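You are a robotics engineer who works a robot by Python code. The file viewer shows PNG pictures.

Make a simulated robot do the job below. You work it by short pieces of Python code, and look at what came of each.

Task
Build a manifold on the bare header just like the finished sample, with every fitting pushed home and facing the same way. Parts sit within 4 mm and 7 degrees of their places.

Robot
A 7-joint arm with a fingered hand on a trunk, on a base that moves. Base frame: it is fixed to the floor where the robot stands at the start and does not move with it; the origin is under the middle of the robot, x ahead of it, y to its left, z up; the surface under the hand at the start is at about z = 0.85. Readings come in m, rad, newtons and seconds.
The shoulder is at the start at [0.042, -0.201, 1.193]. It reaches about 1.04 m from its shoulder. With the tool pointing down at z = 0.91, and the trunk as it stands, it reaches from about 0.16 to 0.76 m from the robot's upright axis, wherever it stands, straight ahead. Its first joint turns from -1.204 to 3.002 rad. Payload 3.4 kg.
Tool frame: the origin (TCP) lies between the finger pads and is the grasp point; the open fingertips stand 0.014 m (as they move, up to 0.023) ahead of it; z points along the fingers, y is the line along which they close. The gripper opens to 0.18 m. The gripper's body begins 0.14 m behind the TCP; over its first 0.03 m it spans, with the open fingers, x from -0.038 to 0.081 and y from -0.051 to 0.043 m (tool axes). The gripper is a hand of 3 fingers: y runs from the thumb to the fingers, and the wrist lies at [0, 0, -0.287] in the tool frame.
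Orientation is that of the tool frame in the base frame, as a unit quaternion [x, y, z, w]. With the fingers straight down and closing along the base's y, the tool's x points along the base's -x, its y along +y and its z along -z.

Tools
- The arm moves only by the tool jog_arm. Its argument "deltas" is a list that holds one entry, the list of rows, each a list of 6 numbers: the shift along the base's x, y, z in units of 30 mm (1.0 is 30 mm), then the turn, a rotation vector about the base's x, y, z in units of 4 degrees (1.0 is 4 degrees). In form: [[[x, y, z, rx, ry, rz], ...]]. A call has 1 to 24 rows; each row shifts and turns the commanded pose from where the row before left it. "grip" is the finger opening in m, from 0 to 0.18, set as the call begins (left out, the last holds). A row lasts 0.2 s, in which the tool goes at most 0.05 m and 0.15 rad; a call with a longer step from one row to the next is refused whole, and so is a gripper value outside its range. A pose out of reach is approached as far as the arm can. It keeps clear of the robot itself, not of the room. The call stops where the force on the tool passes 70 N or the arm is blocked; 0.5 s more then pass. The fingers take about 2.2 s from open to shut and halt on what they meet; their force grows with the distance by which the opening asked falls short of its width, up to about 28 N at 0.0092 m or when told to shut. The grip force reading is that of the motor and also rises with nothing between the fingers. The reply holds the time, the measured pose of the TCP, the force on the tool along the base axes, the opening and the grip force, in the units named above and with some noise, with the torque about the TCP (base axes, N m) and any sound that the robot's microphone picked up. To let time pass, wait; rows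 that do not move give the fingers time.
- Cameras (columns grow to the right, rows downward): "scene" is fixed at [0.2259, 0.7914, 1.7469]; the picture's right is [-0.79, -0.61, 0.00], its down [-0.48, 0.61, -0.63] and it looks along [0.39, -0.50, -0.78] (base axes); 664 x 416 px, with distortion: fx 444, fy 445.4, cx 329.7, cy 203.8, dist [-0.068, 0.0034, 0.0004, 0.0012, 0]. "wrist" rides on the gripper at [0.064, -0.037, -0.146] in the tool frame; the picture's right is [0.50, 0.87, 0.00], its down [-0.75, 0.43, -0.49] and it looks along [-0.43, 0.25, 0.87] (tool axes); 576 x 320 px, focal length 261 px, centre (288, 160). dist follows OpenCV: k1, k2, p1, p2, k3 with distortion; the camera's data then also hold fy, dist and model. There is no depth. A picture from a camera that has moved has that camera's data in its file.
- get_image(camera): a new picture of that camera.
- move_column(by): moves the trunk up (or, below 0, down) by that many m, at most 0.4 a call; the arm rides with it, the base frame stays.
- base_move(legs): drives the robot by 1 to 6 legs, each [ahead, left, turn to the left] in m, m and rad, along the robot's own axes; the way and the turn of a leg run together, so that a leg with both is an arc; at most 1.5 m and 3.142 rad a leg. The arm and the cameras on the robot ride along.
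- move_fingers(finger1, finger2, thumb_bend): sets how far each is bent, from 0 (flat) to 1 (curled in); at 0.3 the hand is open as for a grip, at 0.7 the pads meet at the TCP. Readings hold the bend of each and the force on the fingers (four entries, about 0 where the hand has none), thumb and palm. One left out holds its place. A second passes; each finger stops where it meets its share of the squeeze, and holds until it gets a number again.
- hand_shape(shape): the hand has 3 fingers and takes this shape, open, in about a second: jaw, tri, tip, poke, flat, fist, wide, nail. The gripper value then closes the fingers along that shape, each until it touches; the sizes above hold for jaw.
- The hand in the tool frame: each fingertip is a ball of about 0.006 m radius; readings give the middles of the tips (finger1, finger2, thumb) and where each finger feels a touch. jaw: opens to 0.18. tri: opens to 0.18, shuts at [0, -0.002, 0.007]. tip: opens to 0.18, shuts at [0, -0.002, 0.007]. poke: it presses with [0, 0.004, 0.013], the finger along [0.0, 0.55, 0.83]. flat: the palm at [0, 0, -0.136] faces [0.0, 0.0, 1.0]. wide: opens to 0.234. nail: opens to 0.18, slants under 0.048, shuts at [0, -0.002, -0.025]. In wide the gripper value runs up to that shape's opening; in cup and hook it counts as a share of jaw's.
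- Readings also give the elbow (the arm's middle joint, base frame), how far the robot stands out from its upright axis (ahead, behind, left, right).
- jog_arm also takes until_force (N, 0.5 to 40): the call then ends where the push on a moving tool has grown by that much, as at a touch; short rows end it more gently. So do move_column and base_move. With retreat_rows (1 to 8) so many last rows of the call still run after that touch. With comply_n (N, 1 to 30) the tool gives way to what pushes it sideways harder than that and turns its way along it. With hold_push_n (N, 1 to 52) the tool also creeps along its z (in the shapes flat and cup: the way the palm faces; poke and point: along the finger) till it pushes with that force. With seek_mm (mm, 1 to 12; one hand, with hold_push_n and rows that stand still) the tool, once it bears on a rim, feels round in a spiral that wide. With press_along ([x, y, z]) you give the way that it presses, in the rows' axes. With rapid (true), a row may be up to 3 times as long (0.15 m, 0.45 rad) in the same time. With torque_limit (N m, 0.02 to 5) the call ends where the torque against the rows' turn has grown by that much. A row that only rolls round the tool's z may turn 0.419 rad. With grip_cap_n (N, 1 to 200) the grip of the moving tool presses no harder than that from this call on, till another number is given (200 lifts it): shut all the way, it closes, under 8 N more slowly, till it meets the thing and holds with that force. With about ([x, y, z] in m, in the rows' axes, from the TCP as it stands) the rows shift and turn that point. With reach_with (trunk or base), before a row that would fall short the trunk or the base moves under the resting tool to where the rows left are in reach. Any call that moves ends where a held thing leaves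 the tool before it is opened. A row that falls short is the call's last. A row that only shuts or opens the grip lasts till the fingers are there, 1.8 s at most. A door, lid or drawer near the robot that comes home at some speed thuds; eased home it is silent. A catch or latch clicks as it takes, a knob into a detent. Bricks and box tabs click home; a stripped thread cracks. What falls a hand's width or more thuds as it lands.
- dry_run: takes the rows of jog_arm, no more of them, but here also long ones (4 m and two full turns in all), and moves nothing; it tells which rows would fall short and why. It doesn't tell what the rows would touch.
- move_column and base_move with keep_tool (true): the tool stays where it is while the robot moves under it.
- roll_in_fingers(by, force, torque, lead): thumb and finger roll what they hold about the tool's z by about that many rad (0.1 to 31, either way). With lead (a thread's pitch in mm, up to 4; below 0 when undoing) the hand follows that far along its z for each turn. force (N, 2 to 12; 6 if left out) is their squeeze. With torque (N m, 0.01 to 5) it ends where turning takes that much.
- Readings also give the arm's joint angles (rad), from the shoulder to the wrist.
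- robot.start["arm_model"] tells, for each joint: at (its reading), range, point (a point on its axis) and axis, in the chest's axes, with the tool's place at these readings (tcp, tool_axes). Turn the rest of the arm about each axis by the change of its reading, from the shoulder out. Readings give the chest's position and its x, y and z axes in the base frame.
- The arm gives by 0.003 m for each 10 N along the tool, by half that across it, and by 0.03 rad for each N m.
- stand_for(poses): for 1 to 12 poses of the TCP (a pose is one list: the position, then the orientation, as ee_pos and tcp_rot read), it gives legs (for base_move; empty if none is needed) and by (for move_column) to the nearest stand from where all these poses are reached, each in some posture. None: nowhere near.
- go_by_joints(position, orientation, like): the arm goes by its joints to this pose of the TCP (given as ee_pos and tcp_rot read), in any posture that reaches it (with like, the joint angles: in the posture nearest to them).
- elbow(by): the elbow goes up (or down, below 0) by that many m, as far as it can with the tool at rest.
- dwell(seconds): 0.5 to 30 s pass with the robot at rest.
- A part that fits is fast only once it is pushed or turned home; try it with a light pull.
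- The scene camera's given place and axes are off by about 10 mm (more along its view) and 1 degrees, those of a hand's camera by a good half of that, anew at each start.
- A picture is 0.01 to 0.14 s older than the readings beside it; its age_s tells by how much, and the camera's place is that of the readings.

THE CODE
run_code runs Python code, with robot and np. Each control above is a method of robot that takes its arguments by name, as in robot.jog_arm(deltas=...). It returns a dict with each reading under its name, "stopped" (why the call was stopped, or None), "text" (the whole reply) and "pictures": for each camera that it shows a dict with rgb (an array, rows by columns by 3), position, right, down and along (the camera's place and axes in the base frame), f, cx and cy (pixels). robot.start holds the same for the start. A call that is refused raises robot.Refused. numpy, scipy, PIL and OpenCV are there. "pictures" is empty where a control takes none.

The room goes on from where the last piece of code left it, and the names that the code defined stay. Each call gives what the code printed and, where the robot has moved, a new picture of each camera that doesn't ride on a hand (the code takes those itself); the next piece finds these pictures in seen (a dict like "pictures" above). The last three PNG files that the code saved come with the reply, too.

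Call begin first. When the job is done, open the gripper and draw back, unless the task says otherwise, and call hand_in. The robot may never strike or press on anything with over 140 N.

Request:
begin()

```text
The code runs in /workdir/runs/start0.
t: 0.0
ee_pos: [0.5226, -0.0399, 1.13]
tcp_rot: [0.0, 1.0, -0.001, -0.001]
wrist_force: [-0.2, 0.5, -0.6]
ft_torque: [-0.04, -0.03, -0.01]
opening: 0.1799
gripper_force: 0.0
shape: jaw
bend: [0.3, 0.3, 0.3]
finger forces: [0.0, 0.0, 0.0, 0.1, 0.1, 0.0]
fingertips: [[0.0825, 0.0477, 0.0072], [-0.083, 0.0476, 0.0074], [0.0, -0.0957, 0.0071]]
joint angles: [1.794, 0.454, -1.134, 1.845, 1.857, -2.011, -0.087]
elbow: [0.3942, -0.3442, 1.26]
trunk travel left (down, up): [-0.3, 0.242]
robot x, y, heading: [0.0054, 0.0006, -0.001]
stands out: [0.615, 0.255, 0.235, 0.424]
chest position: [0.0253, -0.0029, 1.1931]
chest axes: [[0.9971, 0.0002, -0.0755], [0.0, 1.0, 0.003], [0.0755, -0.003, 0.9971]]
at 0 s; pictures: scene
```

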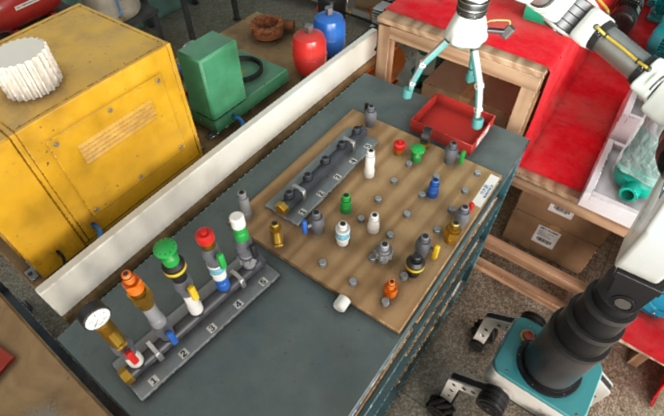

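```python
from PIL import Image
import cv2, json
print(robot.start.keys())
for k,v in robot.start.items():
    if k not in ('pictures',): print(k, v)
s=robot.get_image(camera='scene'); w=robot.get_image(camera='wrist')
print(s.keys())
print({k:v for k,v in s['pictures']['scene'].items() if k!='rgb'})
print({k:v for k,v in w['pictures']['wrist'].items() if k!='rgb'})
def save(rgb,name,sc=2,box=None):
    im=Image.fromarray(rgb)
    if box: im=im.crop(box)
    im=im.resize((int(im.width*sc),int(im.height*sc)),Image.LANCZOS); im.save(name)
save(s['pictures']['scene']['rgb'],'a.png',4,(230,80,520,350))
save(s['pictures']['scene']['rgb'],'b.png',4,(50,170,300,410))
save(w['pictures']['wrist']['rgb'],'c.png',2)
```

```text
dict_keys(['stopped', 'text', 't', 'ee_pos', 'tcp_rot', 'wrist_force', 'ft_torque', 'opening', 'gripper_force', 'shape', 'bend', 'finger forces', 'fingertips', 'joint angles', 'elbow', 'trunk travel left (down, up)', 'robot x, y, heading', 'stands out', 'chest position', 'chest axes', 'pictures', 'arm_model'])
stopped None
text t: 0.0
ee_pos: [0.5226, -0.0399, 1.13]
tcp_rot: [0.0, 1.0, -0.001, -0.001]
wrist_force: [-0.2, 0.5, -0.6]
ft_torque: [-0.04, -0.03, -0.01]
opening: 0.1799
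gripper_force: 0.0
shape: jaw
bend: [0.3, 0.3, 0.3]
finger forces: [0.0, 0.0, 0.0, 0.1, 0.1, 0.0]
fingertips: [[0.0825, 0.0477, 0.0072], [-0.083, 0.0476, 0.0074], [0.0, -0.0957, 0.0071]]
joint angles: [1.794, 0.454, -1.134, 1.845, 1.857, -2.011, -0.087]
elbow: [0.3942, -0.3442, 1.26]
trunk travel left (down, up): [-0.3, 0.242]
robot x, y, heading: [0.0054, 0.0006, -0.001]
stands out: [0.615, 0.255, 0.235, 0.424]
chest position: [0.0253, -0.0029, 1.1931]
chest axes: [[0.9971, 0.0002, -0.0755], [0.0, 1.0, 0.003], [0.0755, -0.003, 0.9971]]
t 0.0
ee_pos [0.5226, -0.0399, 1.13]
tcp_rot [0.0, 1.0, -0.001, -0.001]
wrist_force [-0.2, 0.5, -0.6]
ft_torque [-0.04, -0.03, -0.01]
opening 0.1799
gripper_force 0.0
shape jaw
bend [0.3, 0.3, 0.3]
finger forces [0.0, 0.0, 0.0, 0.1, 0.1, 0.0]
fingertips [[0.0825, 0.0477, 0.0072], [-0.083, 0.0476, 0.0074], [0.0, -0.0957, 0.0071]]
joint angles [1.794, 0.454, -1.134, 1.845, 1.857, -2.011, -0.087]
elbow [0.3942, -0.3442, 1.26]
trunk travel left (down, up) [-0.3, 0.242]
robot x, y, heading [0.0054, 0.0006, -0.001]
stands out [0.615, 0.255, 0.235, 0.424]
chest position [0.0253, -0.0029, 1.1931]
chest axes [[0.9971, 0.0002, -0.0755], [0.0, 1.0, 0.003], [0.0755, -0.003, 0.9971]]
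arm_model {'at': [1.7935, 0.45466, -1.13377, 1.84446, 1.85738, -2.01062, -0.08727], 'range': [[-1.15192, 2.96706], [-0.40143, 2.56563], [-2.56563, 2.56563], [0.03491, 2.51327], [-2.86234, 2.86234], [-2.00713, 2.00713], [-3.00197, 3.00197]], 'point': [[0.0157, -0.1224, 0.0007], [0.0157, -0.1973, 0.001], [0.1167, -0.248, 0.0244], [0.3619, -0.34, 0.095], [0.3967, -0.2438, 0.1541], [0.4736, -0.0313, 0.2621], [0.478, -0.0316, 0.2073]], 'axis': [[-0.0002, -1.0, 0.003], [0.2243, -0.003, -0.9745], [0.8754, -0.4387, 0.2028], [-0.3844, -0.3776, 0.8424], [0.0456, 0.9036, 0.4259], [0.9931, -0.0871, 0.0786], [0.0784, -0.0053, -0.9969]], 'slides': [False, False, False, False, False, False, False], 'tcp': [0.4962, -0.0328, -0.0242], 'tool_axes': [[-0.9969, -0.0001, -0.0784], [0.0003, 1.0, -0.0053], [0.0784, -0.0053, -0.9969]]}
dict_keys(['stopped', 'text', 'taken', 'pictures'])
{'position': array([0.2259, 0.7914, 1.7469]), 'right': array([-0.7894, -0.6139,  0.    ]), 'down': array([-0.477 ,  0.6133, -0.6296]), 'along': array([ 0.3865, -0.497 , -0.777 ]), 'f': 444.0, 'cx': 329.7, 'cy': 203.8, 'fy': 445.4, 'dist': array([-0.068 ,  0.0034,  0.0004,  0.0012,  0.    ]), 'model': 'radial', 'age_s': 0.091}
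{'position': array([ 0.457 , -0.0759,  1.274 ]), 'right': array([-4.998e-01,  8.662e-01,  3.000e-04]), 'down': array([0.7541, 0.435 , 0.4921]), 'along': array([ 0.4261,  0.2462, -0.8705]), 'f': 260.7, 'cx': 288.0, 'cy': 160.0, 'age_s': 0.022}
at 0 s; pictures: a.png, b.png, c.png
```

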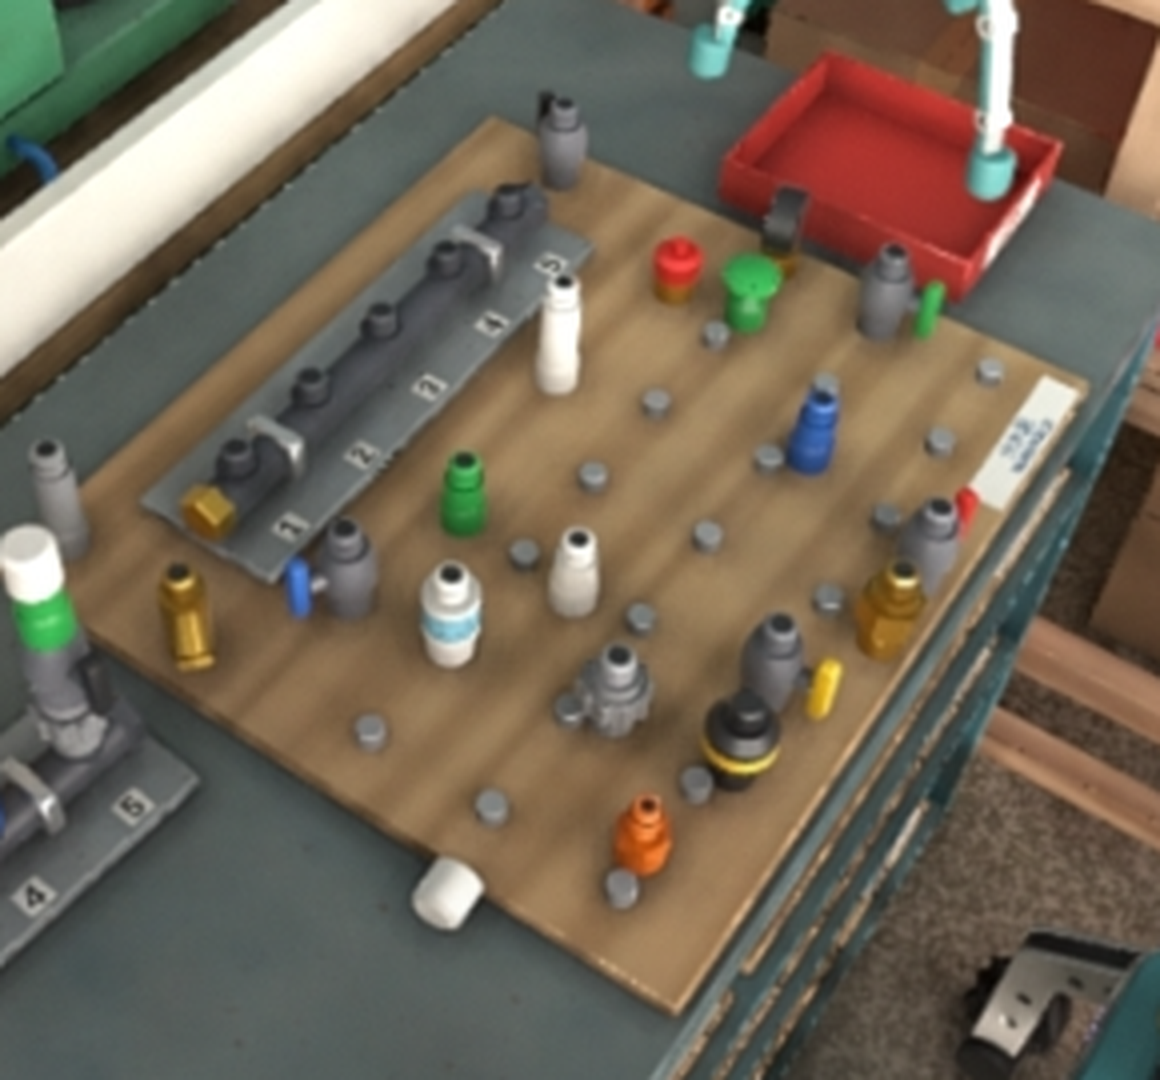

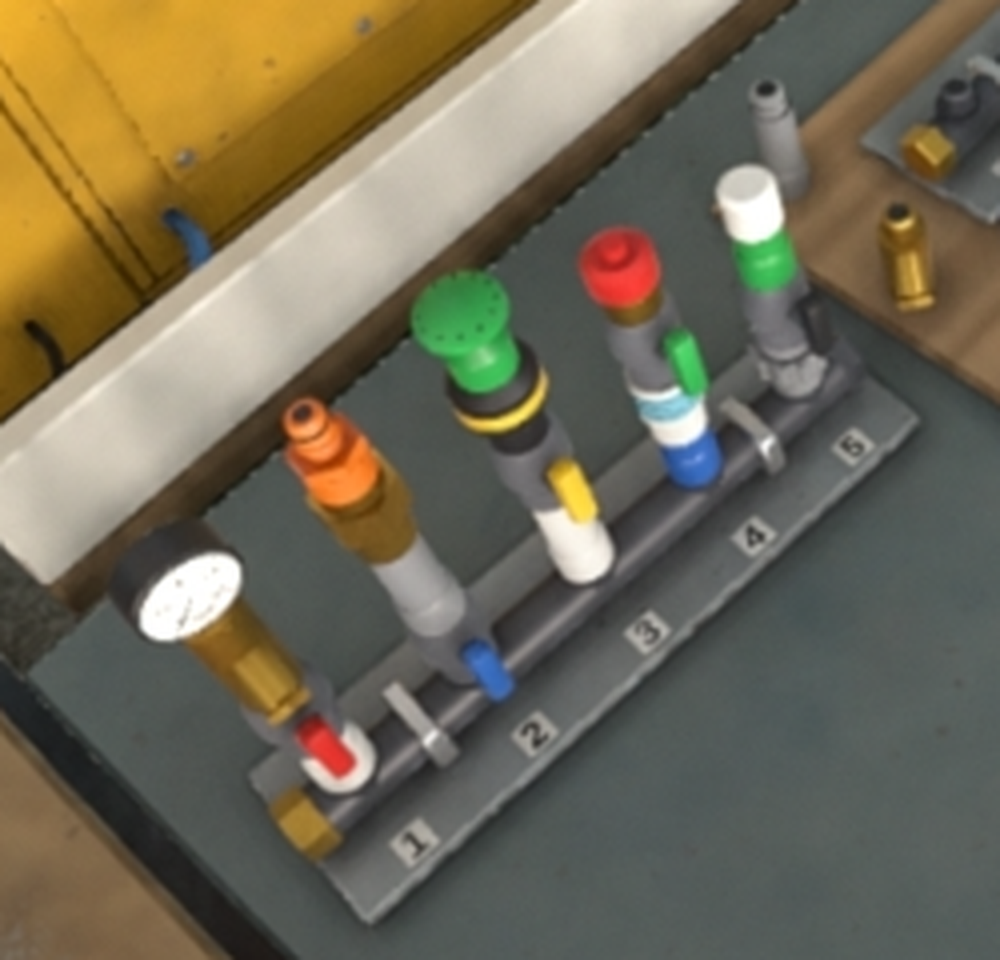

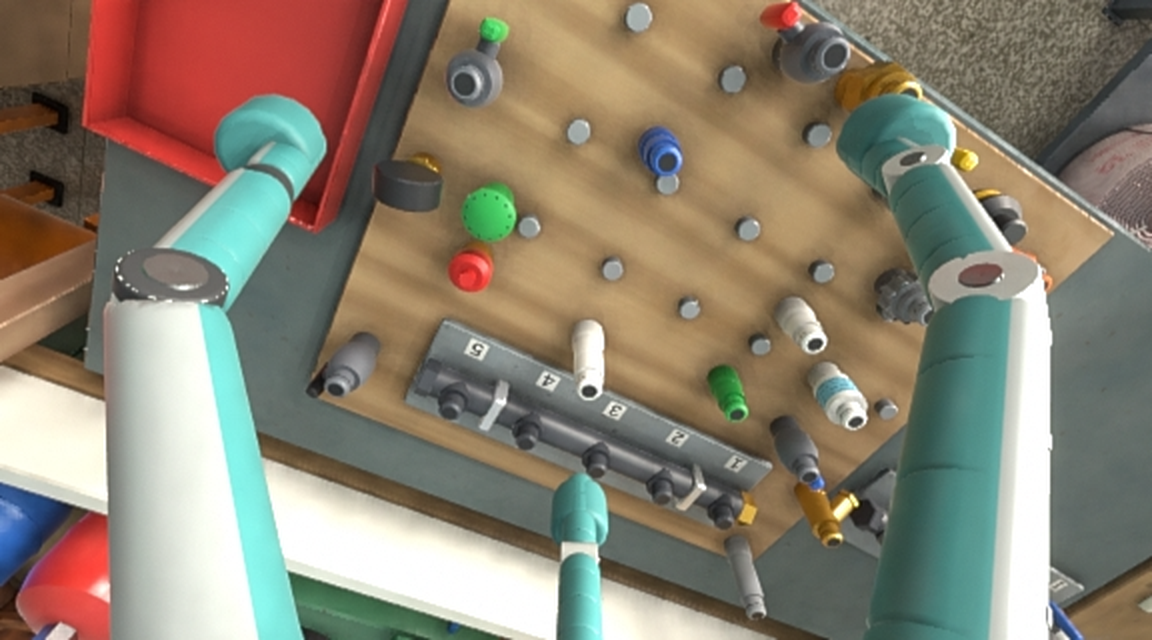

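```python
from scipy.spatial.transform import Rotation as R
def ray(p,u,v):
    if 'dist' in p and p.get('dist') is not None:
        K=np.array([[p['f'],0,p['cx']],[0,p.get('fy',p['f']),p['cy']],[0,0,1.]])
        xy=cv2.undistortPoints(np.array([[[u,v]]],float),K,np.array(p['dist'],float)).ravel()
    else: xy=np.array([(u-p['cx'])/p['f'],(v-p['cy'])/p['f']])
    d=np.array(p['right'])*xy[0]+np.array(p['down'])*xy[1]+np.array(p['along'])
    return np.array(p['position']),d/np.linalg.norm(d)
def onz(p,u,v,z):
    o,d=ray(p,u,v); return o+d*(z-o[2])/d[2]
def proj(p,X):
    X=np.atleast_2d(X)-np.array(p['position'])
    z=X@np.array(p['along']); x=X@np.array(p['right'])/z; y=X@np.array(p['down'])/z
    if 'dist' in p and p.get('dist') is not None:
        k1,k2,p1,p2,k3=p['dist']; r2=x*x+y*y; a=1+k1*r2+k2*r2*r2+k3*r2**3
        x,y=x*a+2*p1*x*y+p2*(r2+2*x*x), y*a+p1*(r2+2*y*y)+2*p2*x*y
    return np.c_[p['f']*x+p['cx'],p.get('fy',p['f'])*y+p['cy']]
S0=s['pictures']['scene']; W0=w['pictures']['wrist']
def A(u,v): return (230+u/4,80+v/4)
def B(u,v): return (50+u/4,170+v/4)
for n,uv,z in [('board c1',A(497,120),.86),('board c2',A(1087,385),.86),('board c3',A(680,1010),.86),('H1',A(237,452),.90),('H5',A(508,197),.90),('cap',A(447,895),.865),('S1',B(340,770),.89),('S5',B(795,375),.89),('lab1',B(413,845),.855),('lab5',B(852,447),.855)]:
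    print(n,onz(S0,*uv,z).round(3))
```

```text
board c1 [ 0.837 -0.118  0.86 ]
board c2 [ 0.355 -0.141  0.86 ]
board c3 [0.339 0.407 0.86 ]
H1 [0.749 0.285 0.9  ]
H5 [ 0.753 -0.013  0.9  ]
cap [0.473 0.431 0.865]
S1 [0.709 0.794 0.89 ]
S5 [0.69  0.491 0.89 ]
lab1 [0.669 0.794 0.855]
lab5 [0.65  0.493 0.855]
at 0 s; pictures: none, as the robot has not moved
```

```python
ST={'r':robot.start}
def upd(r):
    ST['r']=r; return r
def pos(): return np.array(ST['r']['ee_pos'])
def rot(): return R.from_quat(ST['r']['tcp_rot'])
def down(yaw=0):  # tool down; yaw in deg about base z
    return R.from_euler('z',yaw,degrees=True)*R.from_quat([0,1,0,0])
def rows_to(p,Rt=None,step=0.03,ang=0.1,p0=None,R0=None):
    p0=pos() if p0 is None else p0; R0=rot() if R0 is None else R0
    d=np.array(p,float)-p0
    rv=np.zeros(3) if Rt is None else (Rt*R0.inv()).as_rotvec()
    n=int(max(1,np.ceil(np.linalg.norm(d)/step),np.ceil(np.linalg.norm(rv)/ang)))
    return [list(np.r_[d/n/0.03,np.degrees(rv)/n/4]) for _ in range(n)]
def brief(r=None):
    r=r or ST['r']
    Rr=R.from_quat(r['tcp_rot']); z=Rr.apply([0,0,1]); x=Rr.apply([-1,0,0])
    print('t',r['t'],'pos',r['ee_pos'],'yaw %.1f'%np.degrees(np.arctan2(x[1],x[0])),'z',z.round(3),'F',r['wrist_force'],'T',r['ft_torque'],'op',r['opening'],'gf',r['gripper_force'],'stop',r['stopped'])
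def jog(rows,**kw):
    for i in range(0,len(rows),24):
        r=upd(robot.jog_arm(deltas=[[list(map(float,x)) for x in rows[i:i+24]]],**kw))
        if r['stopped']: print('STOPPED',r['stopped']); break
    return r
def goto(p,Rt=None,step=0.03,ang=0.1,**kw):
    return jog(rows_to(p,Rt,step,ang),**kw)
def dry(p,Rt=None):
    r=robot.dry_run(deltas=[[list(map(float,x)) for x in rows_to(p,Rt,0.1,0.3)]]); return r['text']
r=goto([0.5226,-0.04,1.22],down(0)); print(r['text']); print(r.keys(), r['pictures'].keys())
for p in [[0.75,0.0,0.93],[0.75,0.29,0.93],[0.75,0.29,1.2],[0.75,0,1.2],[0.4,0.35,0.9],[0.47,0.43,0.87]]:
    print(p,dry(p,down(0)))
```

```text
t: 2.2
ee_pos: [0.522, -0.0387, 1.2185]
tcp_rot: [0.0, 1.0, 0.0, -0.001]
wrist_force: [0.3, 0.1, -0.3]
ft_torque: [0.0, -0.01, 0.02]
opening: 0.1799
gripper_force: 0.0
shape: jaw
bend: [0.3, 0.3, 0.3]
finger forces: [0.0, 0.0, 0.1, 0.1, 0.1, 0.0]
fingertips: [[0.0825, 0.0477, 0.0072], [-0.083, 0.0476, 0.0074], [0.0, -0.0957, 0.0071]]
joint angles: [2.11, 0.433, -1.314, 1.655, 2.065, -1.955, -0.195]
elbow: [0.3606, -0.3327, 1.3623]
joints allow a turn about the tool's z of: [3.84, -2.793]
trunk travel left (down, up): [-0.3, 0.242]
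robot x, y, heading: [0.0054, 0.0006, -0.001]
stands out: [0.614, 0.255, 0.235, 0.414]
chest position: [0.0255, -0.0035, 1.1917]
chest axes: [[0.9971, 0.0002, -0.0765], [0.0, 1.0, 0.0029], [0.0765, -0.0029, 0.9971]]
dict_keys(['stopped', 'text', 't', 'ee_pos', 'tcp_rot', 'wrist_force', 'ft_torque', 'opening', 'gripper_force', 'shape', 'bend', 'finger forces', 'fingertips', 'joint angles', 'elbow', "joints allow a turn about the tool's z of", 'trunk travel left (down, up)', 'robot x, y, heading', 'stands out', 'chest position', 'chest axes', 'pictures']) dict_keys([])
[0.75, 0.0, 0.93] every row is in reach
fingertips at the last pose, as now bent (base frame): [[0.667, 0.048, 0.925], [0.833, 0.048, 0.925], [0.75, -0.096, 0.925]]
[0.75, 0.29, 0.93] would fall short: row 4, 5 (row 4: joint 2 at its end (1 is at the shoulder); short by 0.054 m and 0.0 rad; no clear posture reaches the last pose from here; it does with the base 0.141 m ahead and 0.141 to the left; with reach_with the robot looks for a place from which the rows are in reach)
fingertips at the last pose, as now bent (base frame): [[0.667, 0.338, 0.925], [0.833, 0.338, 0.925], [0.75, 0.194, 0.925]]
[0.75, 0.29, 1.2] would fall short: row 3, 4, 5 (row 3: joint 2 at its end (1 is at the shoulder); short by 0.027 m and 0.0 rad; no clear posture reaches the last pose from here; it does with the base 0.141 m ahead and 0.141 to the left and the trunk moved by 0.15; with reach_with the robot looks for a place from which the rows are in reach)
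fingertips at the last pose, as now bent (base frame): [[0.667, 0.338, 1.195], [0.833, 0.338, 1.195], [0.75, 0.194, 1.195]]
[0.75, 0, 1.2] would fall short: row 3 (row 3: joint 6 at its end (1 is at the shoulder); short by 0.043 m and 0.0 rad; no clear posture reaches the last pose from here; it does with the base 0.1 m ahead and 0.0 to the left and the trunk moved by 0.15; it does with the tool turned by [0.367, -0.367, 0.0] rad about the base axes; with reach_with the robot looks for a place from which the rows are in reach)
fingertips at the last pose, as now bent (base frame): [[0.667, 0.048, 1.194], [0.833, 0.048, 1.195], [0.75, -0.096, 1.195]]
[0.4, 0.35, 0.9] every row is in reach
fingertips at the last pose, as now bent (base frame): [[0.317, 0.398, 0.894], [0.483, 0.398, 0.895], [0.4, 0.254, 0.895]]
[0.47, 0.43, 0.87] would fall short: row 5, 6 (row 5: joint 2 at its end (1 is at the shoulder); short by 0.019 m and 0.0 rad; no clear posture reaches the last pose from here; it does with the base 0.0 m ahead and 0.1 to the left; it does with the tool turned by [0.524, 0.0, 0.0] rad about the base axes; with reach_with the robot looks for a place from which the rows are in reach)
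fingertips at the last pose, as now bent (base frame): [[0.386, 0.478, 0.864], [0.552, 0.478, 0.865], [0.469, 0.334, 0.865]]
at 2 s; pictures: scene
```

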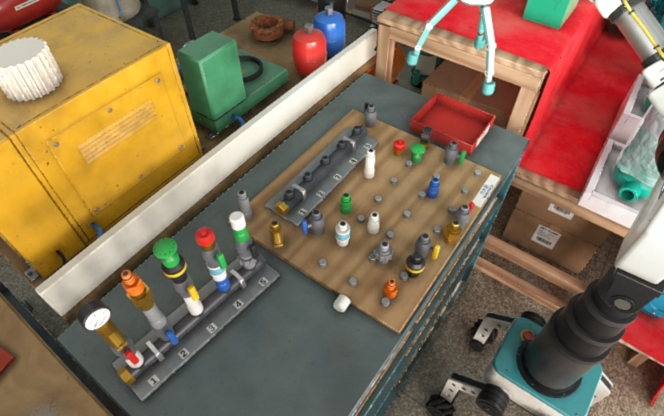

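```python
PICS={}
def shot(name,sc=2,sv=True):
    p=robot.get_image(camera='wrist')['pictures']['wrist']; p['tcp']=pos(); p['tcprot']=rot(); PICS[name]=p
    if sv: save(p['rgb'],name+'.png',sc)
    return p
for y in (90,-90,60): print(y,dry([0.35,0.1,1.2],down(y)))
r=goto([0.35,0.1,1.2],down(80)); brief(); print(r['text'])
shot('f1')
```

```text
90 every row is in reach
fingertips at the last pose, as now bent (base frame): [[0.301, 0.017, 1.195], [0.301, 0.183, 1.195], [0.445, 0.1, 1.195]]
-90 every row is in reach
fingertips at the last pose, as now bent (base frame): [[0.397, 0.183, 1.195], [0.397, 0.017, 1.195], [0.253, 0.1, 1.195]]
60 every row is in reach
fingertips at the last pose, as now bent (base frame): [[0.266, 0.052, 1.195], [0.349, 0.196, 1.195], [0.433, 0.052, 1.195]]
t 6.0 pos [0.35, 0.1007, 1.2013] yaw 79.9 z [ 0.001  0.008 -1.   ] F [-0.2, -0.3, 0.6] T [0.0, -0.01, 0.02] op 0.1799 gf 0.1 stop None
t: 6.0
ee_pos: [0.35, 0.1007, 1.2013]
tcp_rot: [-0.642, 0.766, 0.003, 0.003]
wrist_force: [-0.2, -0.3, 0.6]
ft_torque: [0.0, -0.01, 0.02]
opening: 0.1799
gripper_force: 0.1
shape: jaw
bend: [0.3, 0.3, 0.3]
finger forces: [0.0, 0.1, 0.0, 0.0, 0.1, 0.1]
fingertips: [[0.0825, 0.0477, 0.0072], [-0.083, 0.0476, 0.0074], [0.0, -0.0957, 0.0071]]
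joint angles: [2.164, 0.211, -1.192, 1.929, 2.231, -1.789, -1.072]
elbow: [0.3646, -0.2552, 1.3926]
joints allow a turn about the tool's z of: [4.712, -1.92]
trunk travel left (down, up): [-0.3, 0.242]
robot x, y, heading: [0.0054, 0.0006, -0.001]
stands out: [0.454, 0.255, 0.235, 0.326]
chest position: [0.0245, -0.0024, 1.1929]
chest axes: [[0.9971, 0.0002, -0.0756], [0.0, 1.0, 0.0019], [0.0756, -0.0019, 0.9971]]
at 6 s; pictures: scene, f1.png
```

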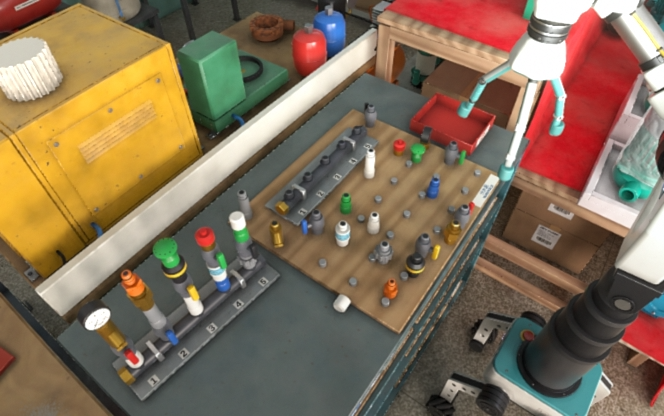

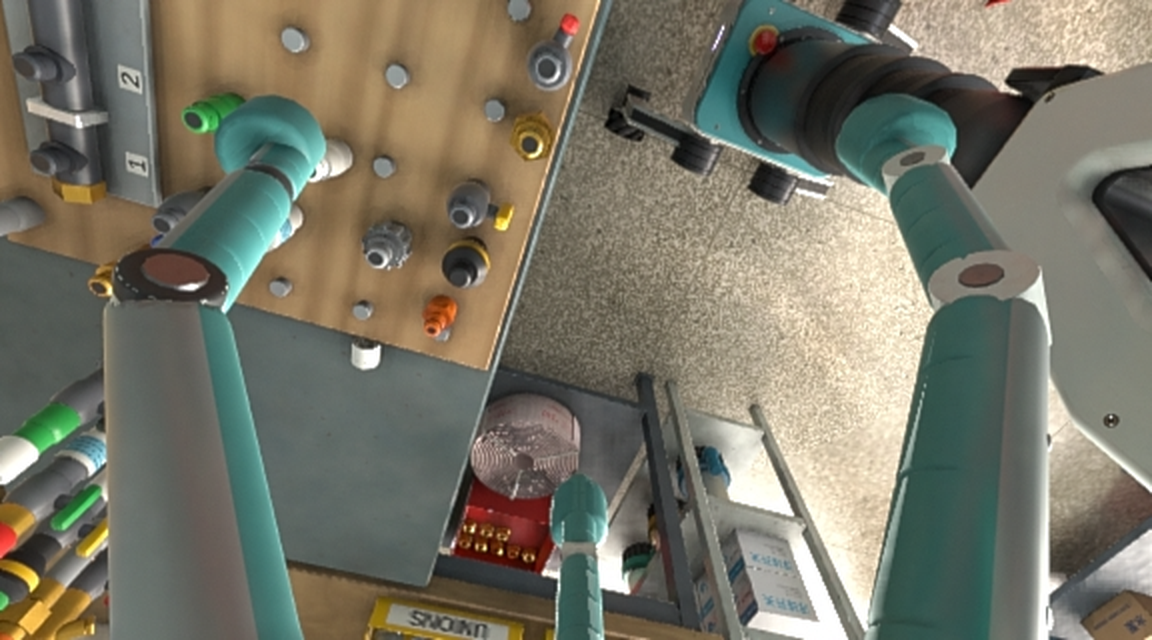

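```python
p=PICS['f1']
for n,uv,z in [('leg1',(645,378),0),('leg2',(670,385),0),('leg3',(757,410),0),('shelf',(500,370),0.1),('caster',(610,115),0.03),('rear',(830,195),0.05),('edge1',(612,0),.85),('edge2',(432,585),.85),('edge3',(520,310),.85)]:
    print(n,onz(p,uv[0]/2,uv[1]/2,z).round(3))
for n,uv,z in [('casterR',(470,343),0.03),('casterL',(430,405),0.03),('cabinet foot',(480,270),0.0),('edge',(527,140),.85),('edge',(352,415),.85)]:
    print(n,onz(S0,*uv,z).round(3))
```

```text
leg1 [-0.161  0.884  0.   ]
leg2 [-0.247  0.882  0.   ]
leg3 [-0.56   0.878  0.   ]
shelf [0.288 0.938 0.1  ]
caster [0.237 0.187 0.03 ]
rear [-0.351  0.173  0.05 ]
edge1 [0.353 0.007 0.85 ]
edge2 [0.329 0.82  0.85 ]
edge3 [0.34  0.307 0.85 ]
casterR [ 0.196 -0.087  0.03 ]
casterL [0.204 0.218 0.03 ]
cabinet foot [ 0.317 -0.441  0.   ]
edge [ 0.357 -0.337  0.85 ]
edge [0.323 0.598 0.85 ]
at 6 s; pictures: none, as the robot has not moved
```

```python
goto([0.40,0.0,1.22],down(0))
r=upd(robot.base_move(legs=[[0,0.40,0]])); print(r['text'])
CAMP=np.array([0.064,-0.037,-0.146])
p=PICS['f1']; Rt=p['tcprot']
print(Rt.inv().apply(p['position']-p['tcp']), Rt.inv().apply(p['right']),Rt.inv().apply(p['down']),Rt.inv().apply(p['along']))
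```

```text
t: 12.4
ee_pos: [0.3999, 0.3974, 1.2207]
tcp_rot: [0.001, 1.0, 0.002, -0.002]
wrist_force: [-0.8, 0.6, -0.2]
ft_torque: [0.04, -0.01, -0.01]
opening: 0.1799
gripper_force: 0.0
shape: jaw
bend: [0.3, 0.3, 0.3]
finger forces: [0.1, 0.1, 0.1, 0.0, 0.1, 0.0]
fingertips: [[0.0825, 0.0477, 0.0072], [-0.083, 0.0476, 0.0074], [0.0, -0.0957, 0.0071]]
joint angles: [2.382, 0.468, -1.468, 1.932, 2.354, -1.712, -0.014]
elbow: [0.3021, 0.0546, 1.4373]
trunk travel left (down, up): [-0.301, 0.242]
robot x, y, heading: [-0.0027, 0.3997, -0.002]
stands out: [0.492, 0.258, 0.247, 0.418]
chest position: [0.0256, 0.3984, 1.1941]
chest axes: [[0.9972, -0.0028, -0.0741], [0.0031, 1.0, 0.004], [0.0741, -0.0043, 0.9972]]
[ 0.06429654 -0.0352889  -0.14517527] [4.97596772e-01 8.67484091e-01 3.37939892e-04] [-0.75551621  0.43365654 -0.49110533] [-0.42614683  0.24408679  0.8711171 ]
at 12 s; pictures: scene
```

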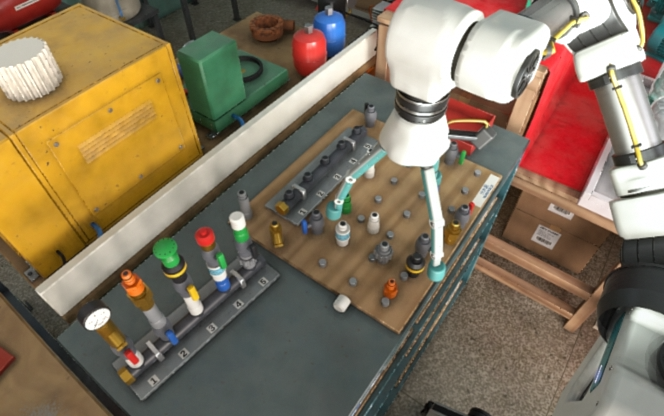

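```python
CAMP=np.array([0.0643,-0.0353,-0.1452])
CR=np.array([[0.4976,0.8675,0.0003],[-0.7555,0.4337,-0.4911],[-0.4261,0.2441,0.8711]]).T  # cols right, down, along in tool
def campose(c,t,up=None):
    c=np.array(c,float); a=np.array(t,float)-c; a/=np.linalg.norm(a)
    up=np.array([0,0,1.]) if up is None else np.array(up,float)
    d=up-a*(a@up); d/=np.linalg.norm(d); rr=np.cross(d,a)
    Rt=R.from_matrix(np.c_[rr,d,a]@np.linalg.inv(CR))
    return c-Rt.apply(CAMP),Rt
def shot(name,sc=2,sv=True,flip=True):
    p=robot.get_image(camera='wrist')['pictures']['wrist']; p['tcp']=pos(); p['tcprot']=rot(); PICS[name]=p
    if sv: save(p['rgb'][::-1,::-1].copy() if flip else p['rgb'],name+'.png',sc)
    return p
for c,t in [([0.42,0.62,1.17],[0.70,0.62,0.98]),([0.42,0.55,1.1],[0.70,0.55,0.98]),([0.42,0.72,1.1],[0.70,0.72,0.98])]:
    P,Rt=campose(c,t); print(P.round(3),dry(P,Rt))
```

```text
[0.55  0.619 1.073] every row is in reach
fingertips at the last pose, as now bent (base frame): [[0.511, 0.704, 1.045], [0.64, 0.622, 1.109], [0.511, 0.538, 1.046]]
[0.566 0.549 1.029] every row is in reach
fingertips at the last pose, as now bent (base frame): [[0.533, 0.634, 0.995], [0.647, 0.552, 1.082], [0.533, 0.468, 0.995]]
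[0.566 0.719 1.029] every row is in reach
fingertips at the last pose, as now bent (base frame): [[0.533, 0.804, 0.994], [0.647, 0.722, 1.082], [0.533, 0.638, 0.995]]
at 12 s; pictures: scene
```

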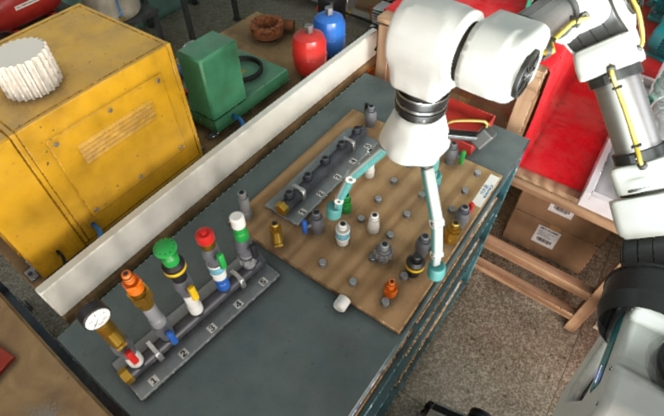

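```python
P,Rt=campose([0.38,0.63,1.17],[0.70,0.63,0.98])
goto([0.48,0.6,1.2],Rt); goto(P,Rt); brief(); shot('s1',3)
```

```text
t 16.3 pos [0.5152, 0.6297, 1.0817] yaw -33.2 z [ 0.503 -0.001 -0.864] F [0.4, -0.5, 0.8] T [0.02, -0.03, -0.04] op 0.1799 gf 0.0 stop None
at 16 s; pictures: scene, s1.png
```

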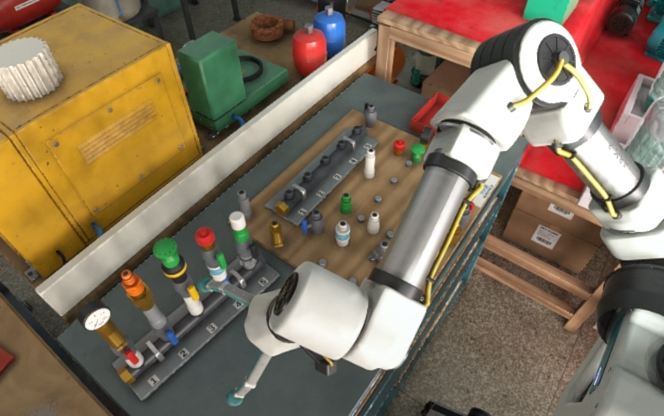

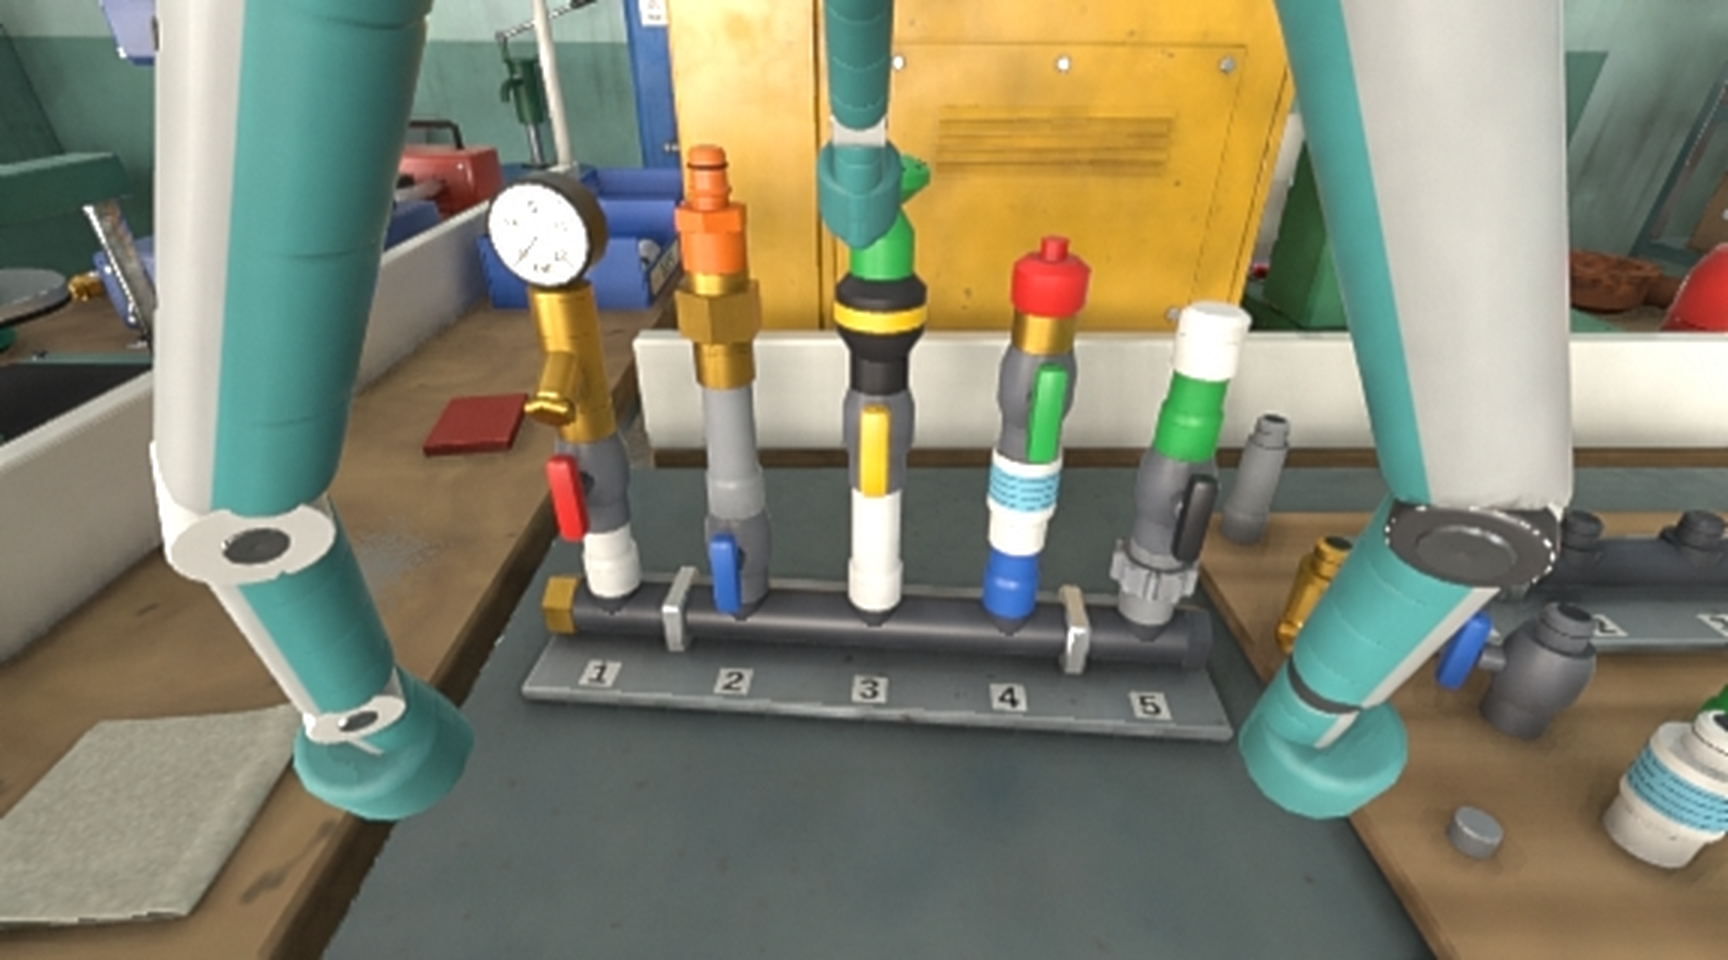

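```python
P,Rt=campose([0.39,0.72,1.12],[0.70,0.72,1.03]); print(P)
goto(P,Rt); brief(); shot('s2',3)
P,Rt=campose([0.39,0.55,1.12],[0.70,0.55,1.03])
goto(P,Rt); brief(); shot('s3',3)
goto([0.50,0.62,1.22],down(-30))
print(dry([0.66,0.64,1.2],down(-30)))
```

```text
[0.54398972 0.71867205 1.06756886]
t 18.7 pos [0.544, 0.7184, 1.0669] yaw -39.0 z [ 0.702  0.002 -0.713] F [-0.1, -0.2, -0.3] T [-0.01, 0.01, 0.04] op 0.1799 gf 0.1 stop None
t 21.5 pos [0.5445, 0.5475, 1.0682] yaw -39.0 z [ 0.696 -0.004 -0.718] F [0.5, -0.7, 0.2] T [0.0, 0.01, 0.03] op 0.1799 gf 0.0 stop None
would fall short: row 2 (row 2: joint 2 at its end (1 is at the shoulder); short by 0.082 m and 0.0 rad; no clear posture reaches the last pose from here; it does with the base 0.071 m ahead and 0.071 to the left and the trunk moved by 0.15; it does with the tool turned by [0.454, -0.262, 0.0] rad about the base axes; with reach_with the robot looks for a place from which the rows are in reach)
fingertips at the last pose, as now bent (base frame): [[0.611, 0.724, 1.193], [0.755, 0.642, 1.193], [0.611, 0.558, 1.193]]
at 24 s; pictures: scene, s2.png, s3.png
```

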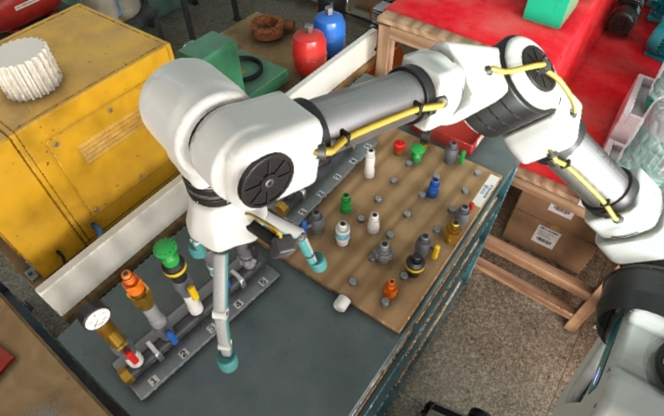

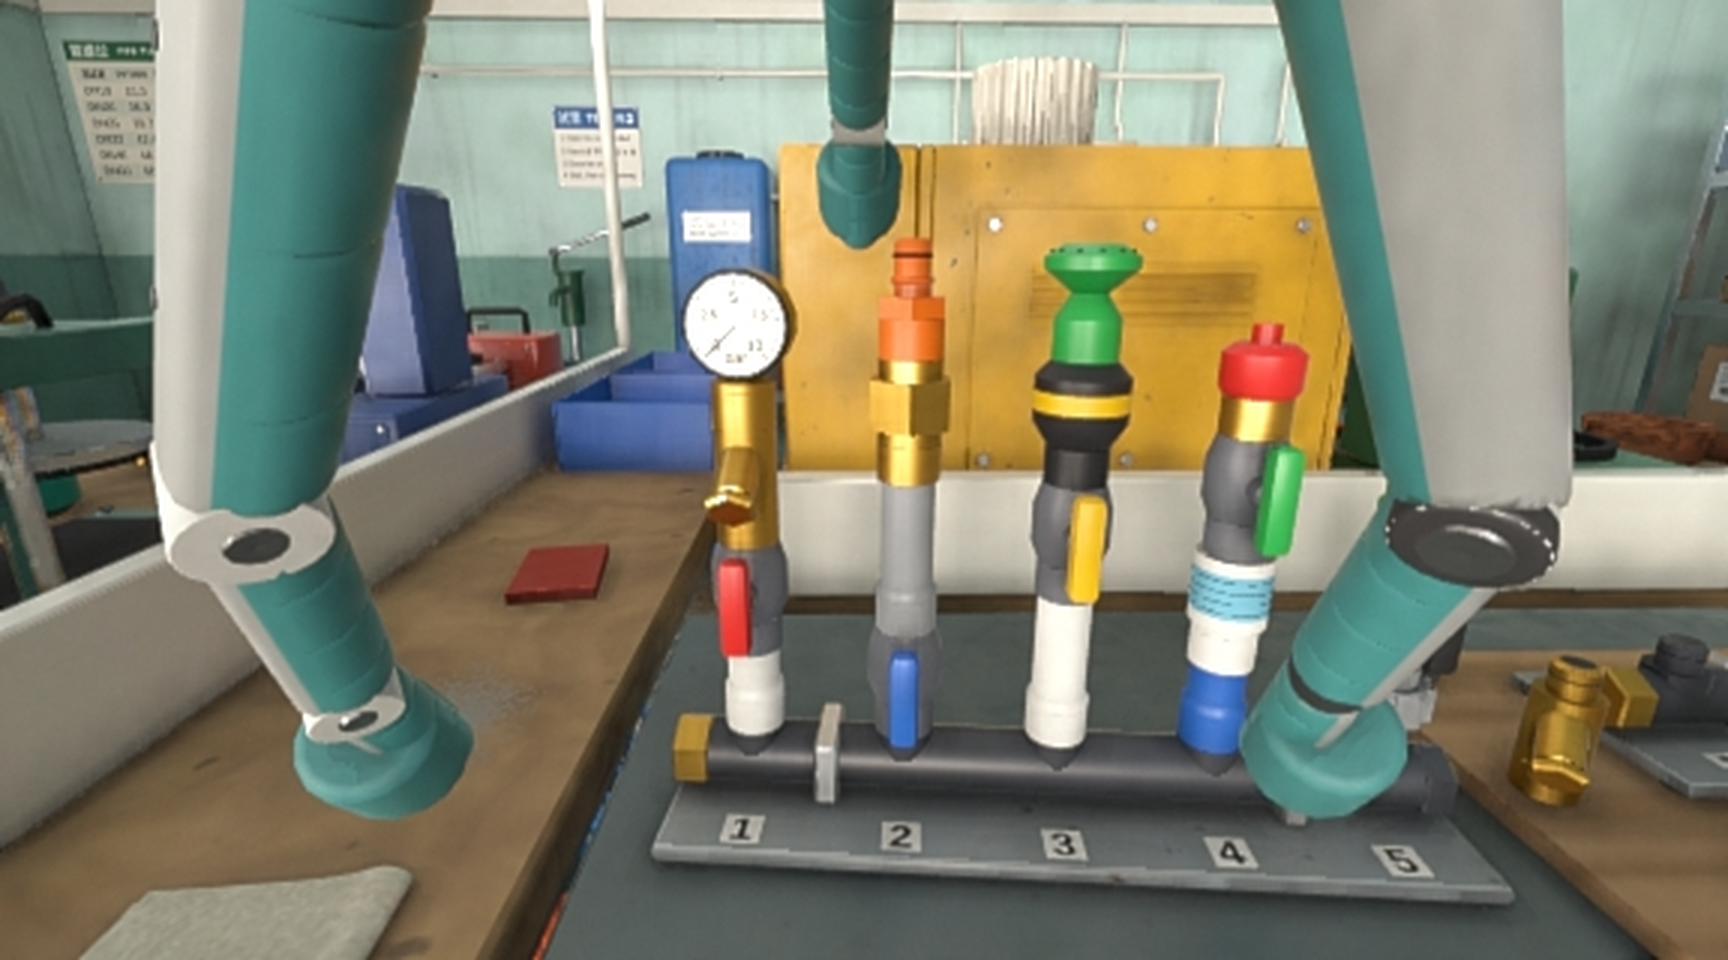

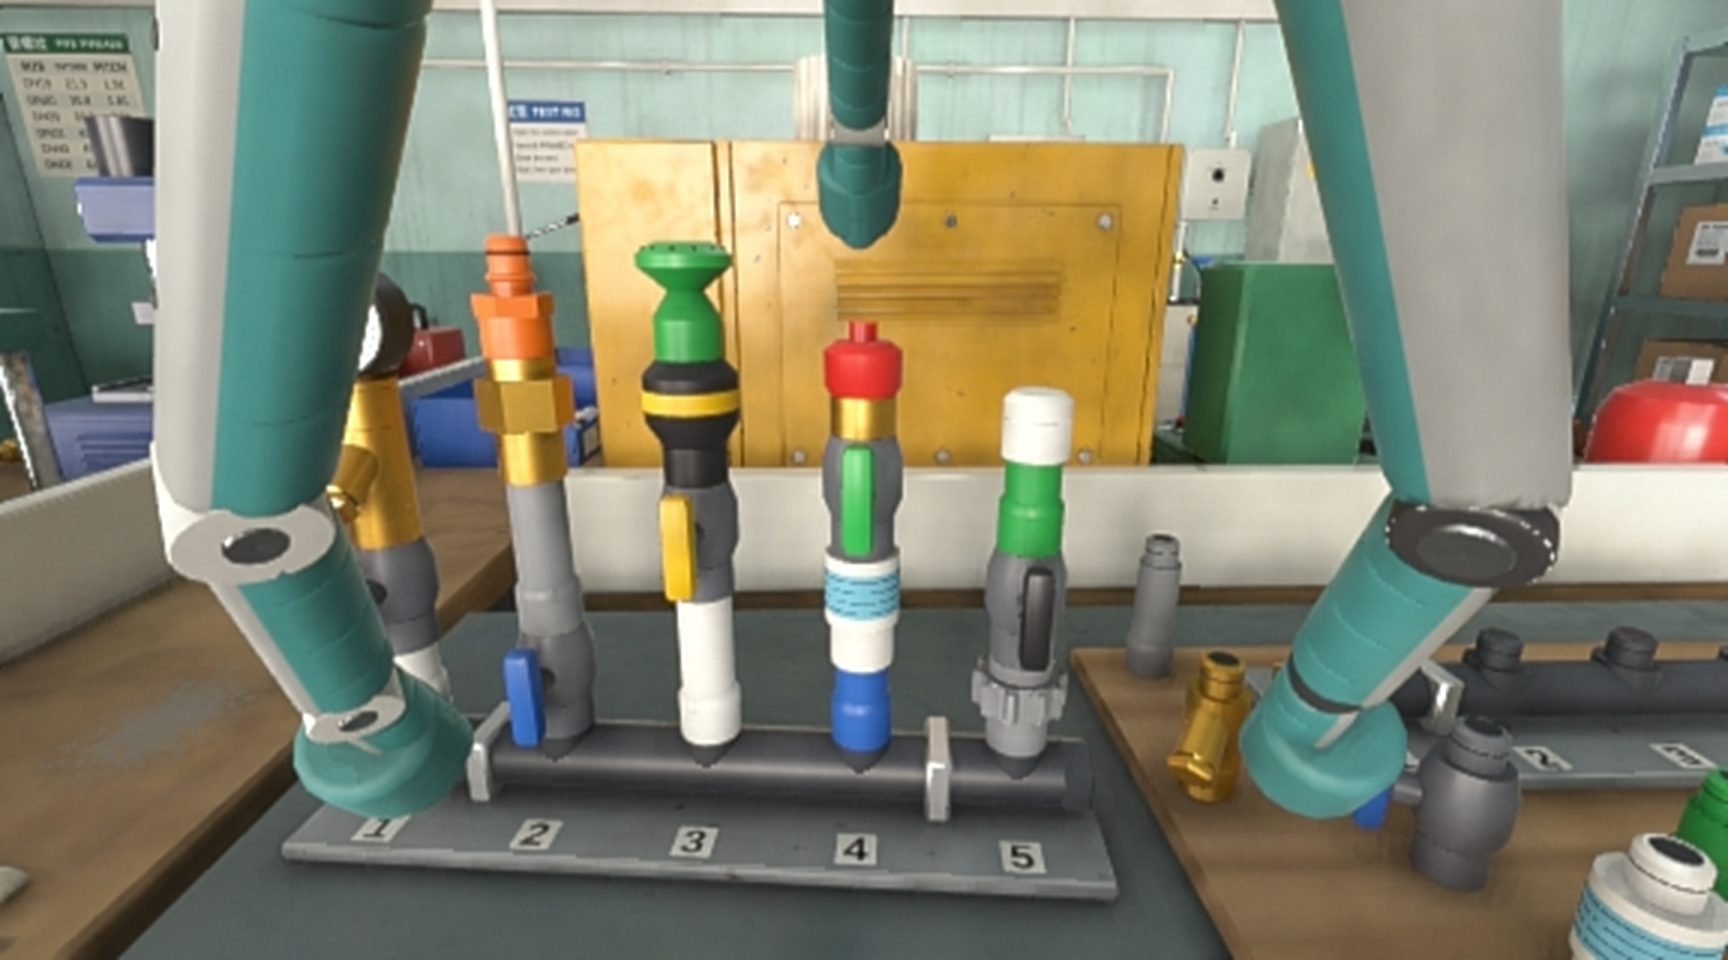

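```python
def ps(p,y): return list(map(float,p))+list(map(float,down(y).as_quat()))
for yaw in (-30,0,30):
    print(yaw,robot.stand_for(poses=[ps([0.75,0.285,0.92],yaw),ps([0.75,0.285,1.17],yaw),ps([0.753,-0.013,0.92],yaw),ps([0.753,-0.013,1.17],yaw),ps([0.81,-0.11,0.9],yaw),ps([0.81,0.39,0.9],yaw),ps([0.37,0.3,0.9],yaw),ps([0.47,0.43,0.87],yaw),ps([0.37,-0.1,0.9],yaw)]))
goto([0.5,0.4,1.18],down(-30))
for p in [[0.75,0.285,1.15],[0.75,0,1.15],[0.75,0.285,0.93],[0.75,0,0.93],[0.81,-0.11,0.9],[0.81,0.39,0.9]]:
    print(p,dry(p,down(-30)).split('\n')[0])
```

```text
-30 {'stopped': None, 'text': 'legs: [[0.0, -0.15, 0.0], [0.0, 0.0, 1.047]]\nby: 0.1', 'legs': [[0.0, -0.15, 0.0], [0.0, 0.0, 1.047]], 'by': 0.1, 'pictures': {}}
0 {'stopped': None, 'text': 'legs: [[0.0, -0.15, 0.0], [0.0, 0.0, 1.047]]\nby: 0.1', 'legs': [[0.0, -0.15, 0.0], [0.0, 0.0, 1.047]], 'by': 0.1, 'pictures': {}}
30 {'stopped': None, 'text': 'legs: [[0.0, -0.15, 0.0], [0.0, 0.0, 1.047]]\nby: 0.1', 'legs': [[0.0, -0.15, 0.0], [0.0, 0.0, 1.047]], 'by': 0.1, 'pictures': {}}
[0.75, 0.285, 1.15] every row is in reach
[0.75, 0, 1.15] would fall short: row 5 (row 5: the arm is stretched; short by 0.028 m and 0.0 rad; the last pose is in reach with the trunk moved by 0.2 m; with reach_with the robot looks for a place from which the rows are in reach)
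[0.75, 0.285, 0.93] every row is in reach
[0.75, 0, 0.93] every row is in reach
[0.81, -0.11, 0.9] would fall short: row 6, 7 (row 6: the arm is stretched; short by 0.01 m and 0.0 rad; no clear posture reaches the last pose from here; it does with the base 0.1 m ahead and 0.0 to the left and the trunk moved by -0.15; it does with the tool turned by [-0.262, -0.454, 0.0] rad about the base axes; with reach_with the robot looks for a place from which the rows are in reach)
[0.81, 0.39, 0.9] would fall short: row 5 (row 5: the arm is stretched; short by 0.049 m and 0.0 rad; the last pose is in reach with the trunk moved by -0.15 m; with reach_with the robot looks for a place from which the rows are in reach)
at 26 s; pictures: scene
```

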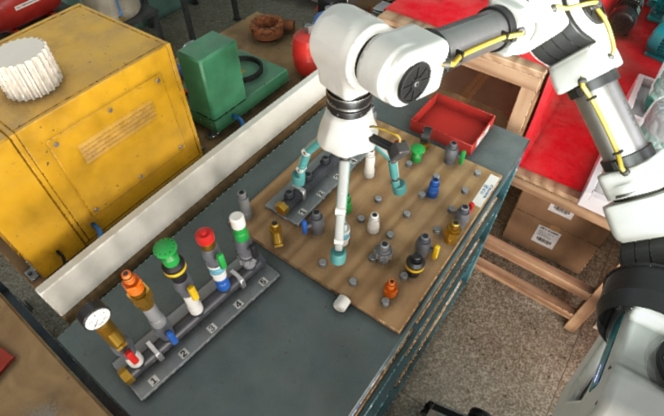

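```python
from scipy.optimize import least_squares
AM=robot.start['arm_model']
q0=np.array(AM['at']); rng=np.array(AM['range']); PT=np.array(AM['point']); AX=np.array(AM['axis'])
def fk(q):
    Rm=np.eye(3); t=np.zeros(3)
    for i in range(7):
        Ri=R.from_rotvec(AX[i]*(q[i]-q0[i])).as_matrix(); ti=PT[i]-Ri@PT[i]
        t=Rm@ti+t; Rm=Rm@Ri
    return Rm@np.array(AM['tcp'])+t, Rm@np.array(AM['tool_axes']).T
CH=np.array(robot.start['chest axes']).T
def ik(P,Rt,bx,by,h,dz,qi=None):
    Rb=R.from_euler('z',h,degrees=True).as_matrix()
    cp=np.array([bx,by,1.193+dz])+Rb@np.array([0.022,-0.002,0]); Rc=Rb@CH
    Pc=Rc.T@(np.array(P)-cp); Rtc=Rc.T@Rt.as_matrix()
    mid=rng.mean(1); hw=(rng[:,1]-rng[:,0])/2
    def f(q):
        p,Rm=fk(q); return np.r_[(p-Pc)*100,R.from_matrix(Rm@Rtc.T).as_rotvec()*30,0.3*((q-mid)/hw)**3]
    s=least_squares(f,np.clip(q0 if qi is None else qi,rng[:,0]+.05,rng[:,1]-.05),bounds=(rng[:,0],rng[:,1]),max_nfev=40)
    q=s.x; return np.linalg.norm(s.fun[:3])/100,np.minimum(q-rng[:,0],rng[:,1]-q),q
T=[[0.75,0.285,0.92],[0.75,0.285,1.17],[0.753,-0.013,0.92],[0.753,-0.013,1.17],[0.81,-0.11,0.9],[0.81,0.39,0.9],[0.37,0.3,0.9],[0.47,0.43,0.87],[0.37,0.1,0.9],[0.45,-0.1,0.9]]
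for st in [(0.04,0.35,0,0.05),(-0.04,0.25,60,0.1),(-0.02,0.1,90,0.1),(0.02,0.0,90,0.1),(0.0,0.2,90,0.1),(0.0,0.1,90,0.2)]:
    out=[]
    for P in T:
        e,m,q=ik(P,down(-30),*st); out.append('%.0f/%.2f(j%d)'%(e*1000,m[:6].min(),m[:6].argmin()+1))
    print(st,out)
```

```text
(0.04, 0.35, 0, 0.05) ['0/0.53(j6)', '0/0.27(j6)', '0/0.50(j6)', '0/0.22(j6)', '13/0.32(j4)', '9/0.17(j2)', '12/0.00(j4)', '0/0.43(j4)', '29/0.00(j4)', '0/0.30(j4)']
(-0.04, 0.25, 60, 0.1) ['0/0.64(j6)', '0/0.02(j6)', '0/0.61(j2)', '0/0.43(j2)', '0/0.78(j5)', '0/0.59(j6)', '48/0.00(j4)', '0/0.22(j4)', '0/0.01(j4)', '0/0.18(j2)']
(-0.02, 0.1, 90, 0.1) ['0/0.56(j2)', '0/0.38(j2)', '0/0.21(j2)', '0/0.00(j2)', '0/0.22(j2)', '0/0.82(j6)', '46/0.00(j4)', '0/0.25(j4)', '52/0.00(j4)', '0/0.06(j4)']
(0.02, 0.0, 90, 0.1) ['0/0.69(j2)', '0/0.38(j6)', '0/0.24(j2)', '0/0.05(j2)', '0/0.21(j2)', '0/0.65(j6)', '19/0.00(j4)', '0/0.42(j4)', '91/0.00(j2)', '15/0.00(j4)']
(0.0, 0.2, 90, 0.1) ['0/0.36(j2)', '0/0.21(j2)', '0/0.14(j2)', '10/0.00(j2)', '0/0.15(j2)', '0/0.66(j2)', '81/0.00(j2)', '0/0.02(j4)', '40/0.00(j4)', '6/0.00(j2)']
(0.0, 0.1, 90, 0.2) ['0/0.68(j2)', '0/0.40(j2)', '0/0.34(j2)', '0/0.00(j2)', '0/0.23(j2)', '0/1.00(j2)', '0/0.00(j4)', '0/0.36(j4)', '0/0.03(j4)', '27/0.00(j2)']
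at 26 s; pictures: none, as the robot has not moved
```

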